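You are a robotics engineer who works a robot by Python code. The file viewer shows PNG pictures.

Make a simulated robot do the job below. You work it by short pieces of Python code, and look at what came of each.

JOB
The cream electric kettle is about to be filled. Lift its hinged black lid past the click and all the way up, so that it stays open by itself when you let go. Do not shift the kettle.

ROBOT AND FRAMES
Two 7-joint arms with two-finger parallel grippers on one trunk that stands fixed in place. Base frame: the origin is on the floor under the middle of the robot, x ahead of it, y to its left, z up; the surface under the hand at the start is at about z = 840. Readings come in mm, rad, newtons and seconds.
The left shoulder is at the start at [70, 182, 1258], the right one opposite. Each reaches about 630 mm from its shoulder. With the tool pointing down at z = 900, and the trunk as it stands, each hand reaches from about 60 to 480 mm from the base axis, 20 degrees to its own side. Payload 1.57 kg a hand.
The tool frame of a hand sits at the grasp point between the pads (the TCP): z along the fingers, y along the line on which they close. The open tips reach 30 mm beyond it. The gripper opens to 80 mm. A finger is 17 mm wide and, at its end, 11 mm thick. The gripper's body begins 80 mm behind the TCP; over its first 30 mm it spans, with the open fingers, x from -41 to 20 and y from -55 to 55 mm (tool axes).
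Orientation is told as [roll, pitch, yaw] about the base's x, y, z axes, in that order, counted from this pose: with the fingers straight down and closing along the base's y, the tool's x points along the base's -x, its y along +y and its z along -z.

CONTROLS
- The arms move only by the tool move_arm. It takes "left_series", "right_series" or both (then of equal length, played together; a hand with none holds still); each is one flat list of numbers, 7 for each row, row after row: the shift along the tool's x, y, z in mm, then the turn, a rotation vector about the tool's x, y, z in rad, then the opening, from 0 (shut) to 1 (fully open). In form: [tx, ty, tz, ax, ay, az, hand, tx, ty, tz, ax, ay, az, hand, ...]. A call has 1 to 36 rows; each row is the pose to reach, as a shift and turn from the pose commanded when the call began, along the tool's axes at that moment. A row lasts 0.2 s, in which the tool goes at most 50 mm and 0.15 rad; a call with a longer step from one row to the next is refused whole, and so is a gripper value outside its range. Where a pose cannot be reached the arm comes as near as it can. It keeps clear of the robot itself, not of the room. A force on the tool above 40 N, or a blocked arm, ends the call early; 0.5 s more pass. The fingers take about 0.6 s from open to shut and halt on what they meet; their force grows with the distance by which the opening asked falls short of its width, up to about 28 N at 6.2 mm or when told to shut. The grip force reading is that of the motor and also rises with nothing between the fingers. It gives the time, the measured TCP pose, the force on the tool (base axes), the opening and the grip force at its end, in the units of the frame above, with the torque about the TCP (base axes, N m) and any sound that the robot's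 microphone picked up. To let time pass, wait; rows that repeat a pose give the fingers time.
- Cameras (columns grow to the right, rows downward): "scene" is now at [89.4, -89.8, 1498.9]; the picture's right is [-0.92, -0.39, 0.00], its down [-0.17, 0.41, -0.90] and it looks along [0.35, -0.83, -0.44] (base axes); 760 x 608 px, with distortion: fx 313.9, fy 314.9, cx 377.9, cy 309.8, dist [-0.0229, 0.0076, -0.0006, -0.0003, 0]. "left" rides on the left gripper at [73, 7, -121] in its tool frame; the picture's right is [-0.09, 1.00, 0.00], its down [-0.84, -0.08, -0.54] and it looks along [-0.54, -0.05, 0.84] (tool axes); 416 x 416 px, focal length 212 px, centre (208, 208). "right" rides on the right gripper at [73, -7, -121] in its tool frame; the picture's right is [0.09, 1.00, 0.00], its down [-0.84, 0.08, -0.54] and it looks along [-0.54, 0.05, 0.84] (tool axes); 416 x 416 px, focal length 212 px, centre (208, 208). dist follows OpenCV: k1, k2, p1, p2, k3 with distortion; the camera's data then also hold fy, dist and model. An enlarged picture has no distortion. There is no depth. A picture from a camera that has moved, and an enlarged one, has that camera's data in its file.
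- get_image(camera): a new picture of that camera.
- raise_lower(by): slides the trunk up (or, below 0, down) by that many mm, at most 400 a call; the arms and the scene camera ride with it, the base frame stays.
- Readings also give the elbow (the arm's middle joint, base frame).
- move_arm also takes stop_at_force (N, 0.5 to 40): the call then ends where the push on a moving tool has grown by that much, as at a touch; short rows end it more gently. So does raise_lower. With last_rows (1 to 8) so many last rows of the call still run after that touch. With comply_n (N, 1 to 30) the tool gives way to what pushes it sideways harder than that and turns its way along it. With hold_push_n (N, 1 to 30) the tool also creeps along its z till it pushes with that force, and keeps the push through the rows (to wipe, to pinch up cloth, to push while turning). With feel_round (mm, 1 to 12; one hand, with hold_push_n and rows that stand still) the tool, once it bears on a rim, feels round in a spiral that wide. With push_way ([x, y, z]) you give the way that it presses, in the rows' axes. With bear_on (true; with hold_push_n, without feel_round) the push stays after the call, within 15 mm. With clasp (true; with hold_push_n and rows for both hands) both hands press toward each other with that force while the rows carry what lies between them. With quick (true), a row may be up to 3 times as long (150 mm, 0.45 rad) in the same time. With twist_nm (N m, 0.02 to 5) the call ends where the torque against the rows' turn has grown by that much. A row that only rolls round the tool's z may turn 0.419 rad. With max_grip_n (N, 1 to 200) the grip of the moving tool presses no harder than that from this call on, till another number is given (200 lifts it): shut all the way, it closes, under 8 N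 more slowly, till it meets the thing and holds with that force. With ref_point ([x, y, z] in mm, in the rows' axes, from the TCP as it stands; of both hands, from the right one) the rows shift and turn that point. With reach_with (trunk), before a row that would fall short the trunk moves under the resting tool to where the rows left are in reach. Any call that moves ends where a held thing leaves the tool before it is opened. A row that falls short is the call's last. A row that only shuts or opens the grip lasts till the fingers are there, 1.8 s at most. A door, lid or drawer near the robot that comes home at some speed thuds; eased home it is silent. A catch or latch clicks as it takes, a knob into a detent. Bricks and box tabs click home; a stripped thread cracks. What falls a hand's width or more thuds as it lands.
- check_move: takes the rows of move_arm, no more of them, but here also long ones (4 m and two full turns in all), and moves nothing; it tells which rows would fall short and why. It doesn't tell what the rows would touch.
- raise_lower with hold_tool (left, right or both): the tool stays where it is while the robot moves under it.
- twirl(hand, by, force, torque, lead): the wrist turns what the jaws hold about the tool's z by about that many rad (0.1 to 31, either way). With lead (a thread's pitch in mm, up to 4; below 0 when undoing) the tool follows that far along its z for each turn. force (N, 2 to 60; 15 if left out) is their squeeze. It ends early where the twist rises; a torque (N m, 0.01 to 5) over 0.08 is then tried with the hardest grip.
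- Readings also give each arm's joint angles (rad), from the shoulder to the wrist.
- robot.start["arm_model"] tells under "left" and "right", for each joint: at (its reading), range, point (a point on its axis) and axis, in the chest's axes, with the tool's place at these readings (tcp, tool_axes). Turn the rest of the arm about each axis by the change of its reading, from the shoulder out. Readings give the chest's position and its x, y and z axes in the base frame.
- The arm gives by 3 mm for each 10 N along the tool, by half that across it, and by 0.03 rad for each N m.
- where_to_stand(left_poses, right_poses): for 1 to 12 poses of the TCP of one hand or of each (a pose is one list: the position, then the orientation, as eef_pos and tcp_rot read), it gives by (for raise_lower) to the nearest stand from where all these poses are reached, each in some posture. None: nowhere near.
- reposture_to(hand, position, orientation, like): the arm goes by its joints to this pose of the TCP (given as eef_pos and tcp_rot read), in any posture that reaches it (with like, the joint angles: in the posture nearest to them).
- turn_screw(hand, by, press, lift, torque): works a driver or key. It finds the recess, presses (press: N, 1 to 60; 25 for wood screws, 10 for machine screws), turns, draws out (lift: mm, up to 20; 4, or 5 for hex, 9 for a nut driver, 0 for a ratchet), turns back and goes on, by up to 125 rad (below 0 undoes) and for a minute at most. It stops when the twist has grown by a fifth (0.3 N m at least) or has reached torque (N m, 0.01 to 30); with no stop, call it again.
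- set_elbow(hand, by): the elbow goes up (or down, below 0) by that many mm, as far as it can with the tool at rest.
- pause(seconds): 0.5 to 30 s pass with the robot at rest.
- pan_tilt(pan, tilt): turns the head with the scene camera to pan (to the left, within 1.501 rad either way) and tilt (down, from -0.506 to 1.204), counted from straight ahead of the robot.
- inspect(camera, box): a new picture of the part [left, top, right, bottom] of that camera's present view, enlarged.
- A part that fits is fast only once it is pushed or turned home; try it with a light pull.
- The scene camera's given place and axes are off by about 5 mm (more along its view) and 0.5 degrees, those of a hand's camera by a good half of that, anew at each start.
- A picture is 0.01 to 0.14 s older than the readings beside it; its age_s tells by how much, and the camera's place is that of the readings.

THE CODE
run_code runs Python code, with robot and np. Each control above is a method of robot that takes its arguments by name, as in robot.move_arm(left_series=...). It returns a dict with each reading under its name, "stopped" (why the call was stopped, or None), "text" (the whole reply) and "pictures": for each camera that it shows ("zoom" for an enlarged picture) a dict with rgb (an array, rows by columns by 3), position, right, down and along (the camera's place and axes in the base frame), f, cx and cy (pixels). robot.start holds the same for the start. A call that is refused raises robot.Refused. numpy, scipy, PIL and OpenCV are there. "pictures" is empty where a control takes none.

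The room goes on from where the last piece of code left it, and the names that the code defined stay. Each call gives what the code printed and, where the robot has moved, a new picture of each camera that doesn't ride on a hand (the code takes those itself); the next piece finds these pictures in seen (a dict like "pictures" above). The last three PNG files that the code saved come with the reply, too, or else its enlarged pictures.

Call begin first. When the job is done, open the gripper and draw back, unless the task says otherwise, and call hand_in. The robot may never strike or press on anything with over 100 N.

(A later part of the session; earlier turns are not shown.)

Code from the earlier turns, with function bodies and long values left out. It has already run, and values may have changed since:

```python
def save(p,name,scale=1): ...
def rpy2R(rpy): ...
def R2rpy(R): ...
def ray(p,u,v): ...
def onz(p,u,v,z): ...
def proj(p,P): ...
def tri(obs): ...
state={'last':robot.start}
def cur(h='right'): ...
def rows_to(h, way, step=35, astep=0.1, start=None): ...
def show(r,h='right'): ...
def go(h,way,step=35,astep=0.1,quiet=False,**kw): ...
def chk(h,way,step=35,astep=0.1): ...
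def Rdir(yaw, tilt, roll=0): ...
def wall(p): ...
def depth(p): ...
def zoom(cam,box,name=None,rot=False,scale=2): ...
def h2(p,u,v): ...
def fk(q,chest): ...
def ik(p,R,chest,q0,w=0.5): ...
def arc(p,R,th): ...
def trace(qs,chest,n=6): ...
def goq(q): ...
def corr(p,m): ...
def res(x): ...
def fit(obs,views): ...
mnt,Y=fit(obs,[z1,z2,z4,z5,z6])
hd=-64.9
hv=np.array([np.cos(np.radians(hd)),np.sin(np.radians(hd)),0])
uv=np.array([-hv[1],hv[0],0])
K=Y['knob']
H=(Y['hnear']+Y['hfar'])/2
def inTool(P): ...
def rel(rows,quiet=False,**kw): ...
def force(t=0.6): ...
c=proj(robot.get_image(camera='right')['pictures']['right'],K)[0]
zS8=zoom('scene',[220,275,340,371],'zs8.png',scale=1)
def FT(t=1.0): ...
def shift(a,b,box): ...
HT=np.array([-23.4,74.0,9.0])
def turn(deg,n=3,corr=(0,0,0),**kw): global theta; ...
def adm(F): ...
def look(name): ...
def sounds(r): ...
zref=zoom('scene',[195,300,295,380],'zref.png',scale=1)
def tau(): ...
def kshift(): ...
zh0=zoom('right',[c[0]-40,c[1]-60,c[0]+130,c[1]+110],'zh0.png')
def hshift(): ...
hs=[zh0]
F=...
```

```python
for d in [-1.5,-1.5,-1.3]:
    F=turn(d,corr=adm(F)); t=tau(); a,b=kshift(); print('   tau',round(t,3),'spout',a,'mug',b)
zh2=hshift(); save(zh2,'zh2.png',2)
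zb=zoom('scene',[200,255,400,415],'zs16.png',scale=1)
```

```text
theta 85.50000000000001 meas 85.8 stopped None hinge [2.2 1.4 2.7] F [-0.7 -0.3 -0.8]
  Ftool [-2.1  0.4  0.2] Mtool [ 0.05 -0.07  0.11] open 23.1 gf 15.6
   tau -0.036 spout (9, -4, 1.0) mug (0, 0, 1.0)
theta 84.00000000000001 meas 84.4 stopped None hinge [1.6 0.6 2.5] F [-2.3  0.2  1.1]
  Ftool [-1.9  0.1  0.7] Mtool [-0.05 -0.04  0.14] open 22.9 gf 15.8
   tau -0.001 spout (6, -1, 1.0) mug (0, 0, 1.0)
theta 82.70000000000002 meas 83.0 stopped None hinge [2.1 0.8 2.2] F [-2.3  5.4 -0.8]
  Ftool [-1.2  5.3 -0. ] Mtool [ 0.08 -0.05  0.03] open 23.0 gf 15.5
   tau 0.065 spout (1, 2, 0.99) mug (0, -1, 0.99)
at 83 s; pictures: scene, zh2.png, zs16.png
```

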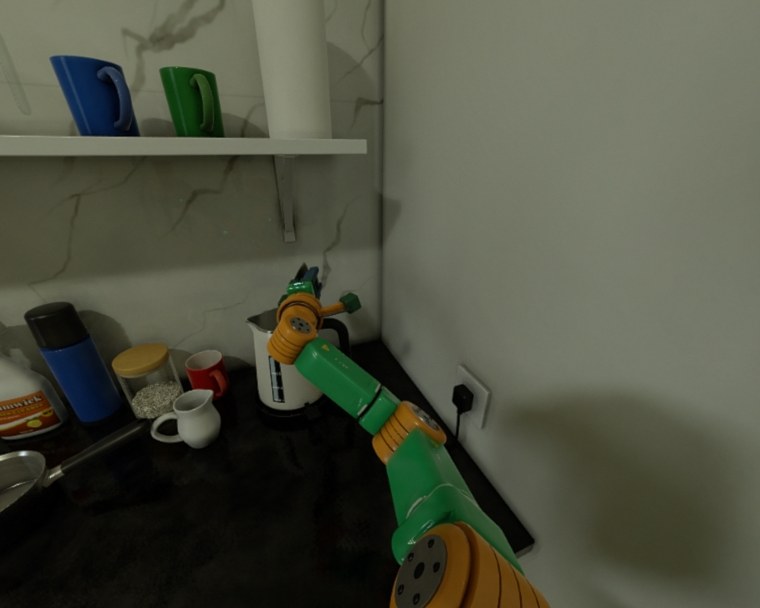

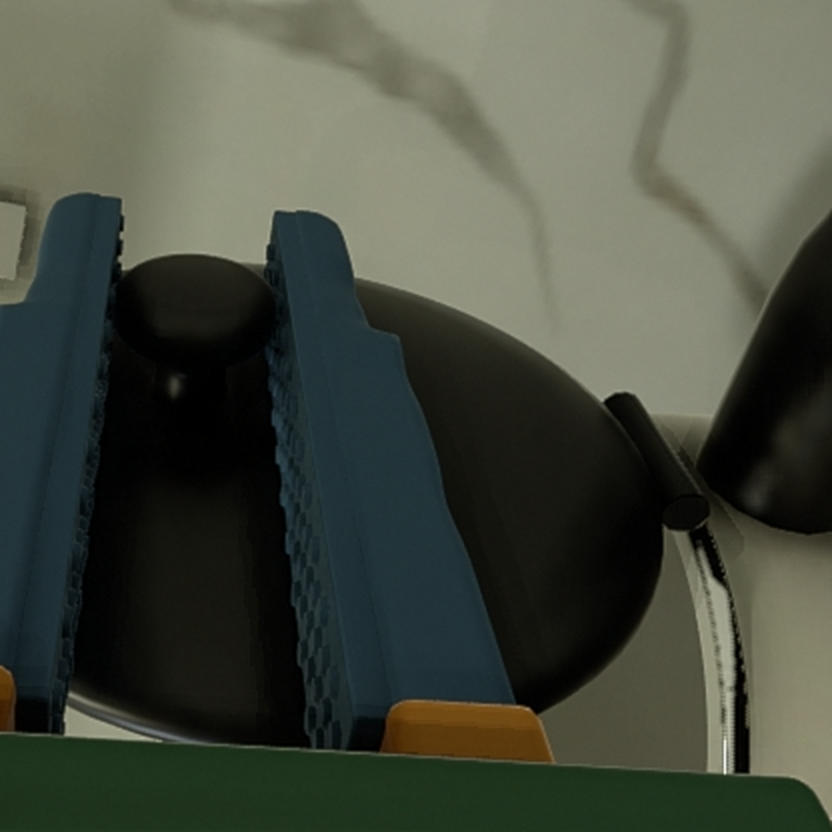

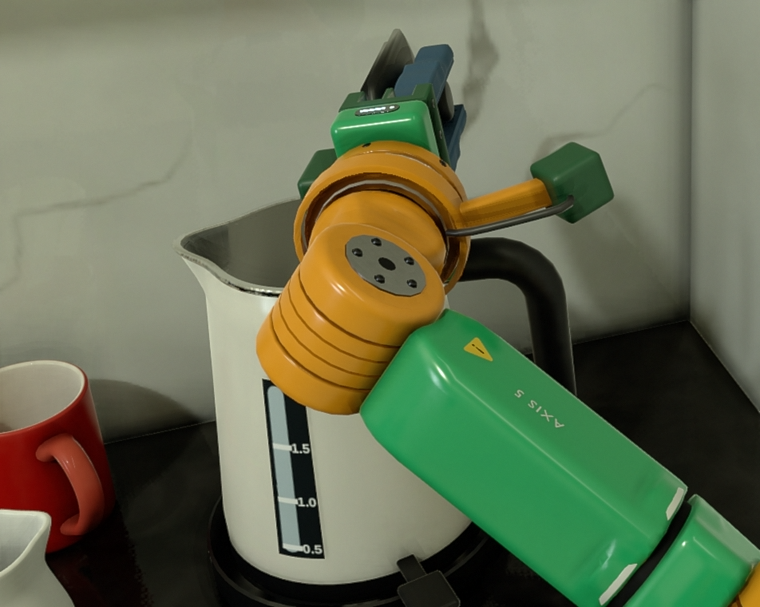

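```python
r=rel([[0.2,0.6,0,0,0,0,0],[0.4,1.2,0,0,0,0,0]],quiet=True); F=FT(); print(tau(),kshift())
r=rel([[0,0,0,0,0,0,g] for g in [0.33,0.38,0.45,0.5,0.5]]); sounds(r)
FT(3.0); sounds(state['last']); print(kshift())
zh3=hshift(); save(zh3,'zh3.png',2)
zb=zoom('scene',[200,255,400,415],'zs17.png',scale=1)
```

```text
Ftool [-0.9  1.9 -0. ] Mtool [ 0.14 -0.05  0.1 ] open 23.1 gf 15.5
0.07851235107919693 ((3, 3, 0.99), (0, 0, 1.0))
stopped None | pos [433.0, -569.3, 1130.3] rot [-1.565, 0.12, 0.442] F [0.0, 0.4, 0.4] M [0.0, 0.03, 0.02] open 40.3 gf 0.1 
 elbow [161.4, -361.2, 1034.5] q [0.649, 0.979, -0.084, 1.539, -0.344, -1.223, -0.723] chest [3.0, -2.8, 1121.5]
  Ftool [-0.1 -1.  -0.4] Mtool [ 0.01 -0.04  0.01] open 40.3 gf 0.0
((1, 4, 0.99), (0, 0, 0.99))
at 88 s; pictures: scene, zh3.png, zs17.png
```

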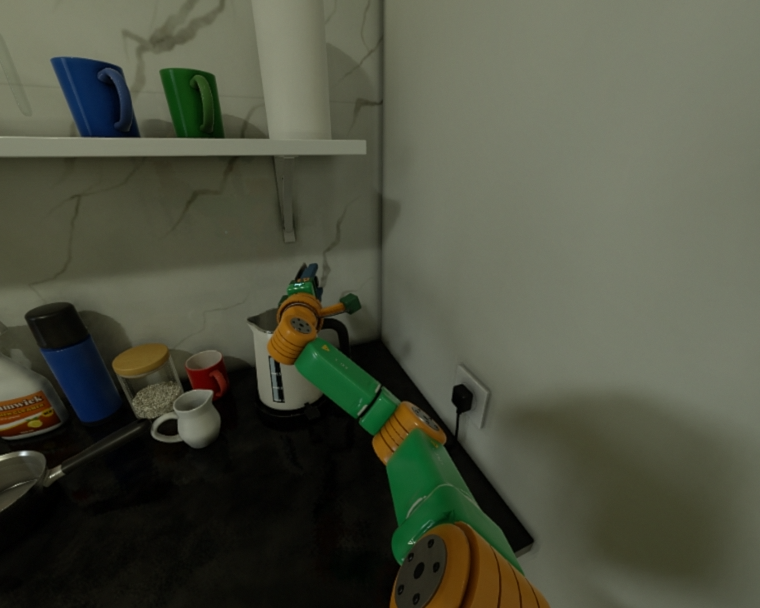

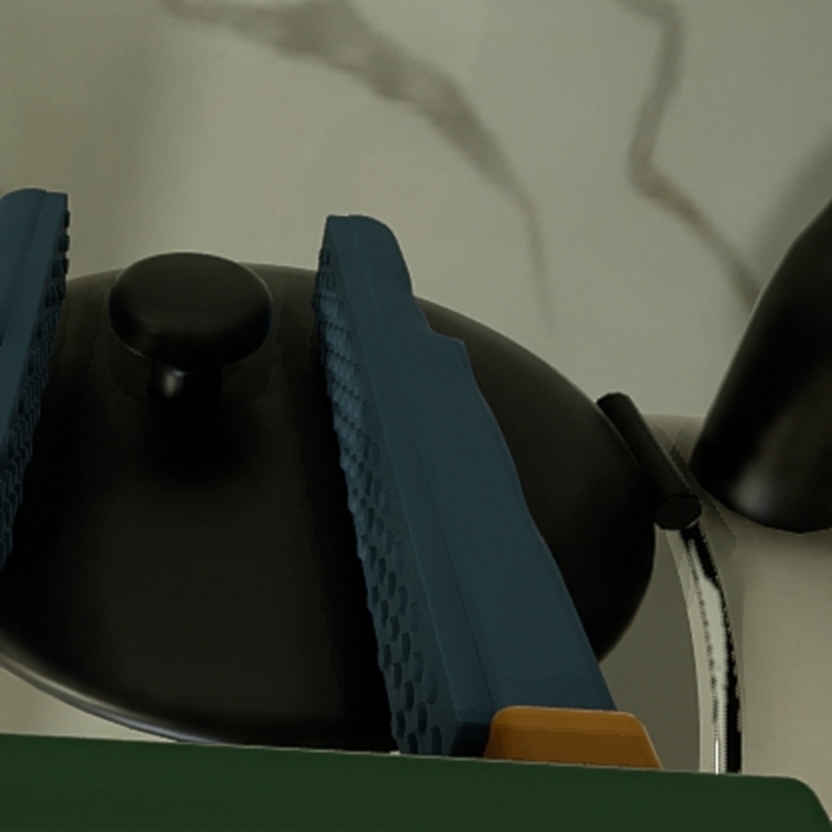

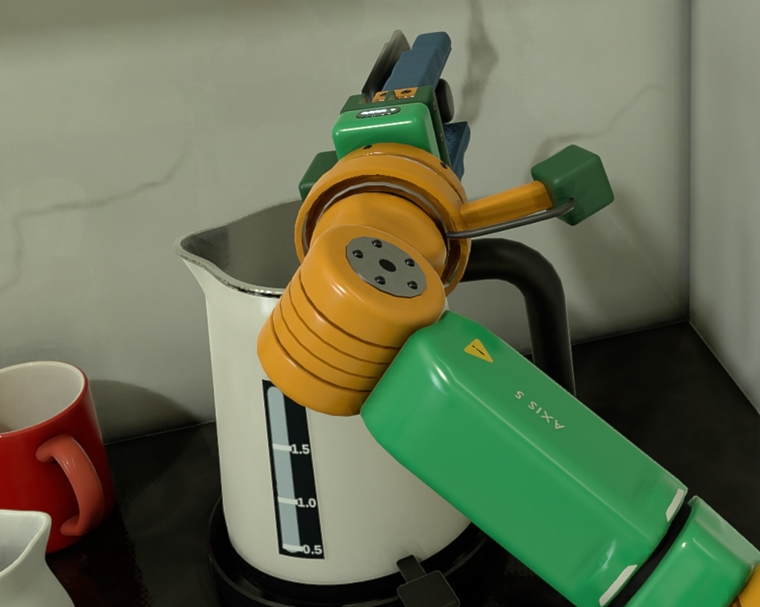

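```python
r=rel([[3*min(1,3*t),0,-100*t,0,0,0,0.5] for t in np.linspace(0,1,13)[1:]],stop_at_force=4); sounds(r)
r=rel([[0,0,0,0,0,0,1.0]]*2,max_grip_n=200,quiet=True)
way=[(K-135*hv-10*uv+[0,0,0],Rdir(hd+10,90,180),1)]
chk('right',way)
r=go('right',way,step=20); sounds(r)
pR9=robot.get_image(camera='right')['pictures']['right']; save(pR9,'right.png',2)
c9=proj(pR9,H+[20,10,40])[0]
z10=zoom('right',[c9[0]-80,c9[1]-80,c9[0]+80,c9[1]+80],'z10.png')
zb=zoom('scene',[200,255,400,415],'zs18.png',scale=1)
```

```text
stopped None | pos [387.6, -480.0, 1130.3] rot [-1.567, 0.12, 0.442] F [0.5, 0.2, -1.1] M [-0.01, 0.04, 0.04] open 40.3 gf 0.1 
 elbow [146.0, -359.0, 1016.2] q [0.445, 0.955, -0.045, 2.096, -0.401, -1.677, -0.773] chest [2.7, -2.5, 1121.5]
every row is in reach
stopped None | pos [449.0, -424.3, 1074.1] rot [-1.055, 1.571, 1.123] F [0.7, -0.3, 0.5] M [0.02, 0.0, -0.01] open 79.8 gf 0.1 
 elbow [159.0, -360.7, 1030.5] q [0.672, 1.019, -0.651, 1.974, -0.386, -1.663, -1.819] chest [3.0, -2.3, 1121.5]
at 97 s; pictures: scene, right.png, z10.png, zs18.png
```

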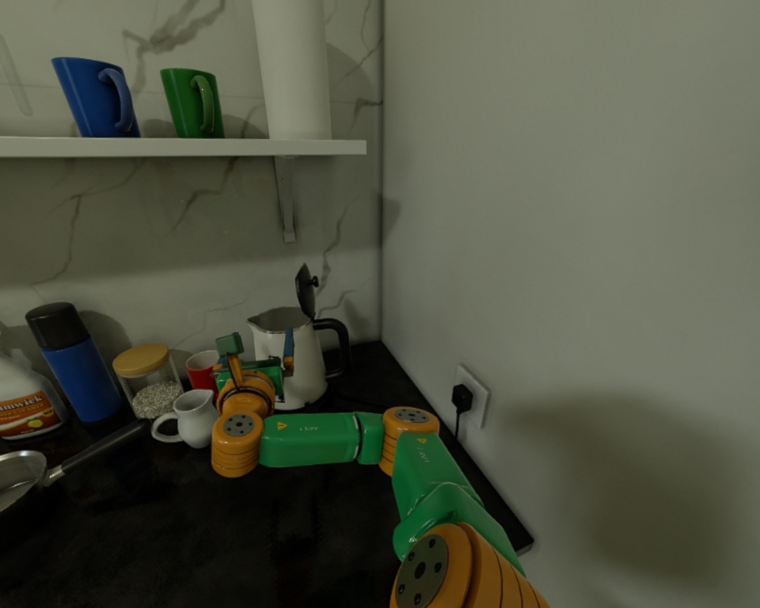

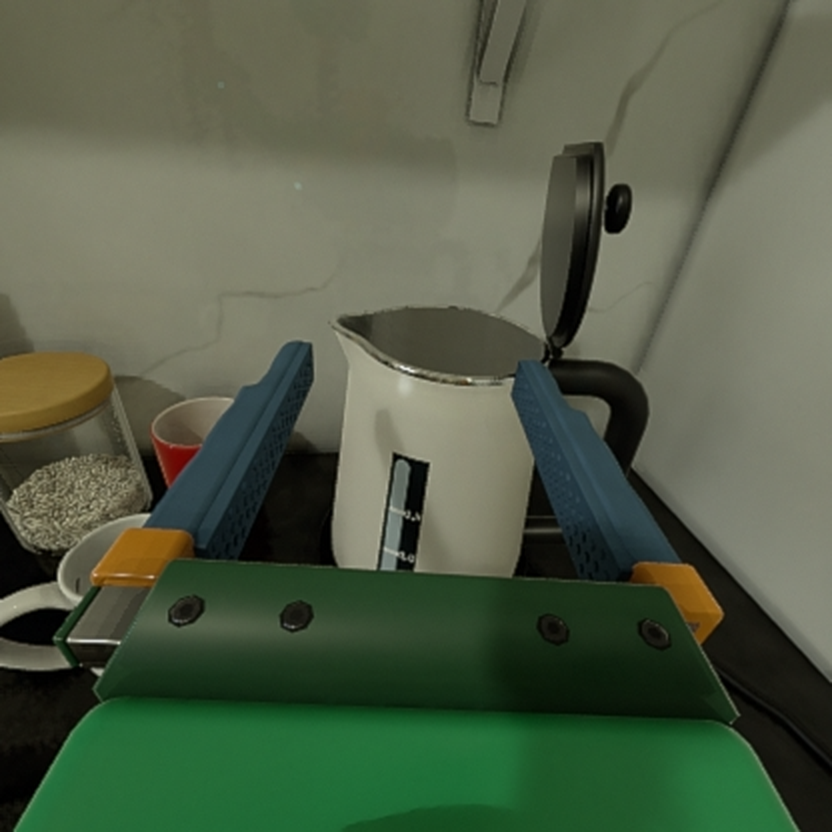

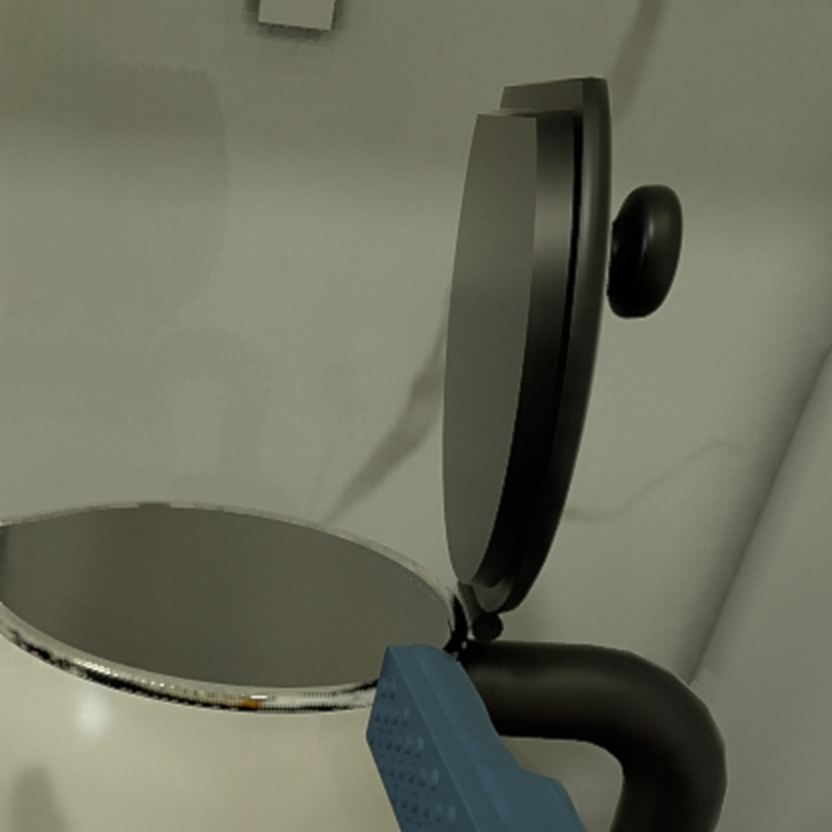

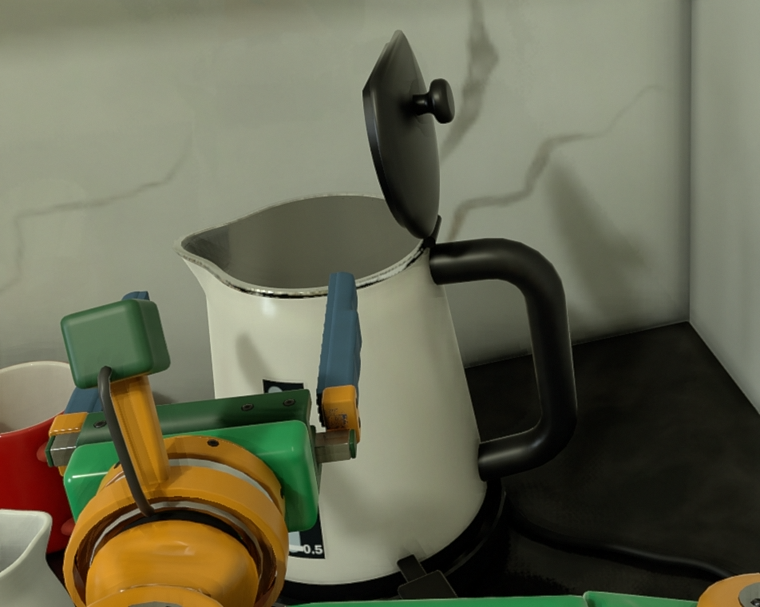

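```python
def onplane(p,u,v,P,n):
    o,d=ray(p,u,v); return o+d*((P-o)@n)/(d@n)
k=onplane(*h2(corr(z10,mnt),650,251),H,hv); hn=onplane(*h2(corr(z10,mnt),487,628),Y['hnear'],hv)
d=k-hn; print('lid angle',np.degrees(np.arctan2(d[2],d@uv))-np.degrees(np.arctan2(22.2,74)),'hinge shift',hn-Y['hnear'])
way=[(np.array([470,-330,1095.]),Rdir(-30,85,180),1)]
chk('right',way); r=go('right',way,step=20)
za=zoom('scene',[200,255,400,415])
r=robot.pause(seconds=20); state['last']=r; sounds(r)
zb=zoom('scene',[200,255,400,415],'zs19.png',scale=1)
print('lid',shift(za,zb,(355,25,460,200)),'handle',shift(za,zb,(470,230,590,400)),'wall',shift(za,zb,(470,20,700,200)))
z=zoom('scene',[220,275,340,371]); print('vs before grip: handle',shift(zS8,z,(600,265,740,420)),'wall',shift(zS8,z,(625,0,740,200)),'mm/px',np.linalg.norm(H-z['position'])/z['f'])
```

```text
lid angle 82.76807310630116 hinge shift [-0.655 -0.307  0.878]
every row is in reach
stopped None | pos [469.4, -327.6, 1095.8] rot [-0.007, 1.483, 2.615] F [1.3, -0.5, 0.8] M [0.04, -0.02, 0.01] open 79.8 gf 0.0 
 elbow [162.2, -366.6, 1045.2] q [0.721, 1.058, -0.6, 2.267, -0.08, -1.538, -1.955] chest [3.3, -1.8, 1120.5]
lid (0, 0, 1.0) handle (0, 0, 1.0) wall (0, 0, 1.0)
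vs before grip: handle (6, 1, 0.98) wall (3, 0, 0.97) mm/px 0.342361045970246
at 119 s; pictures: scene, zs19.png
```

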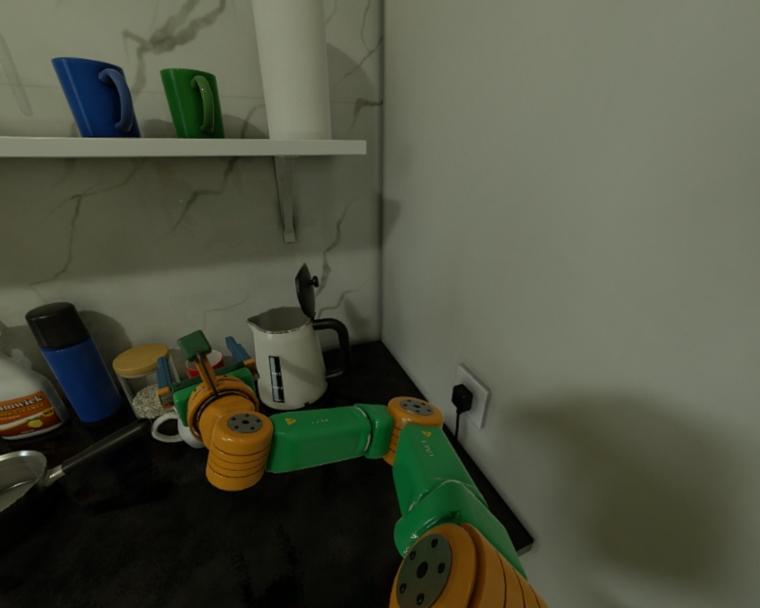

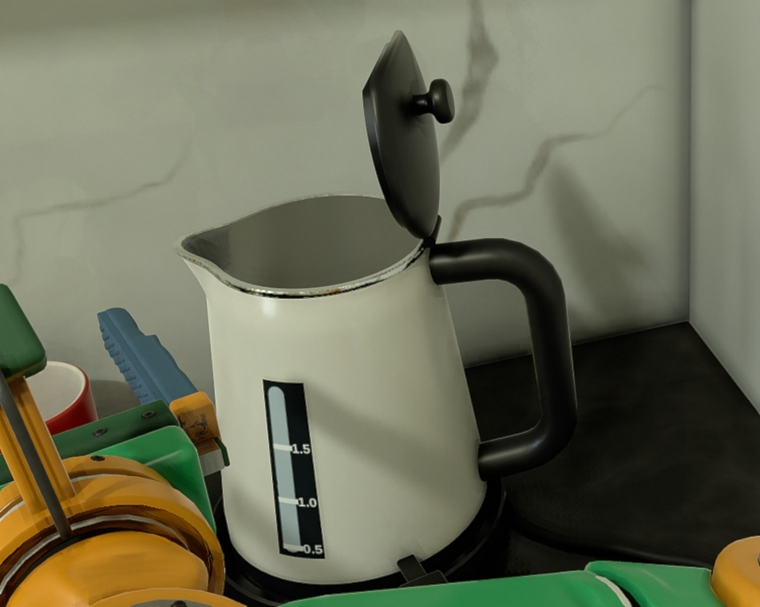

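Request:
hand_in()

```text
Handed in.
```

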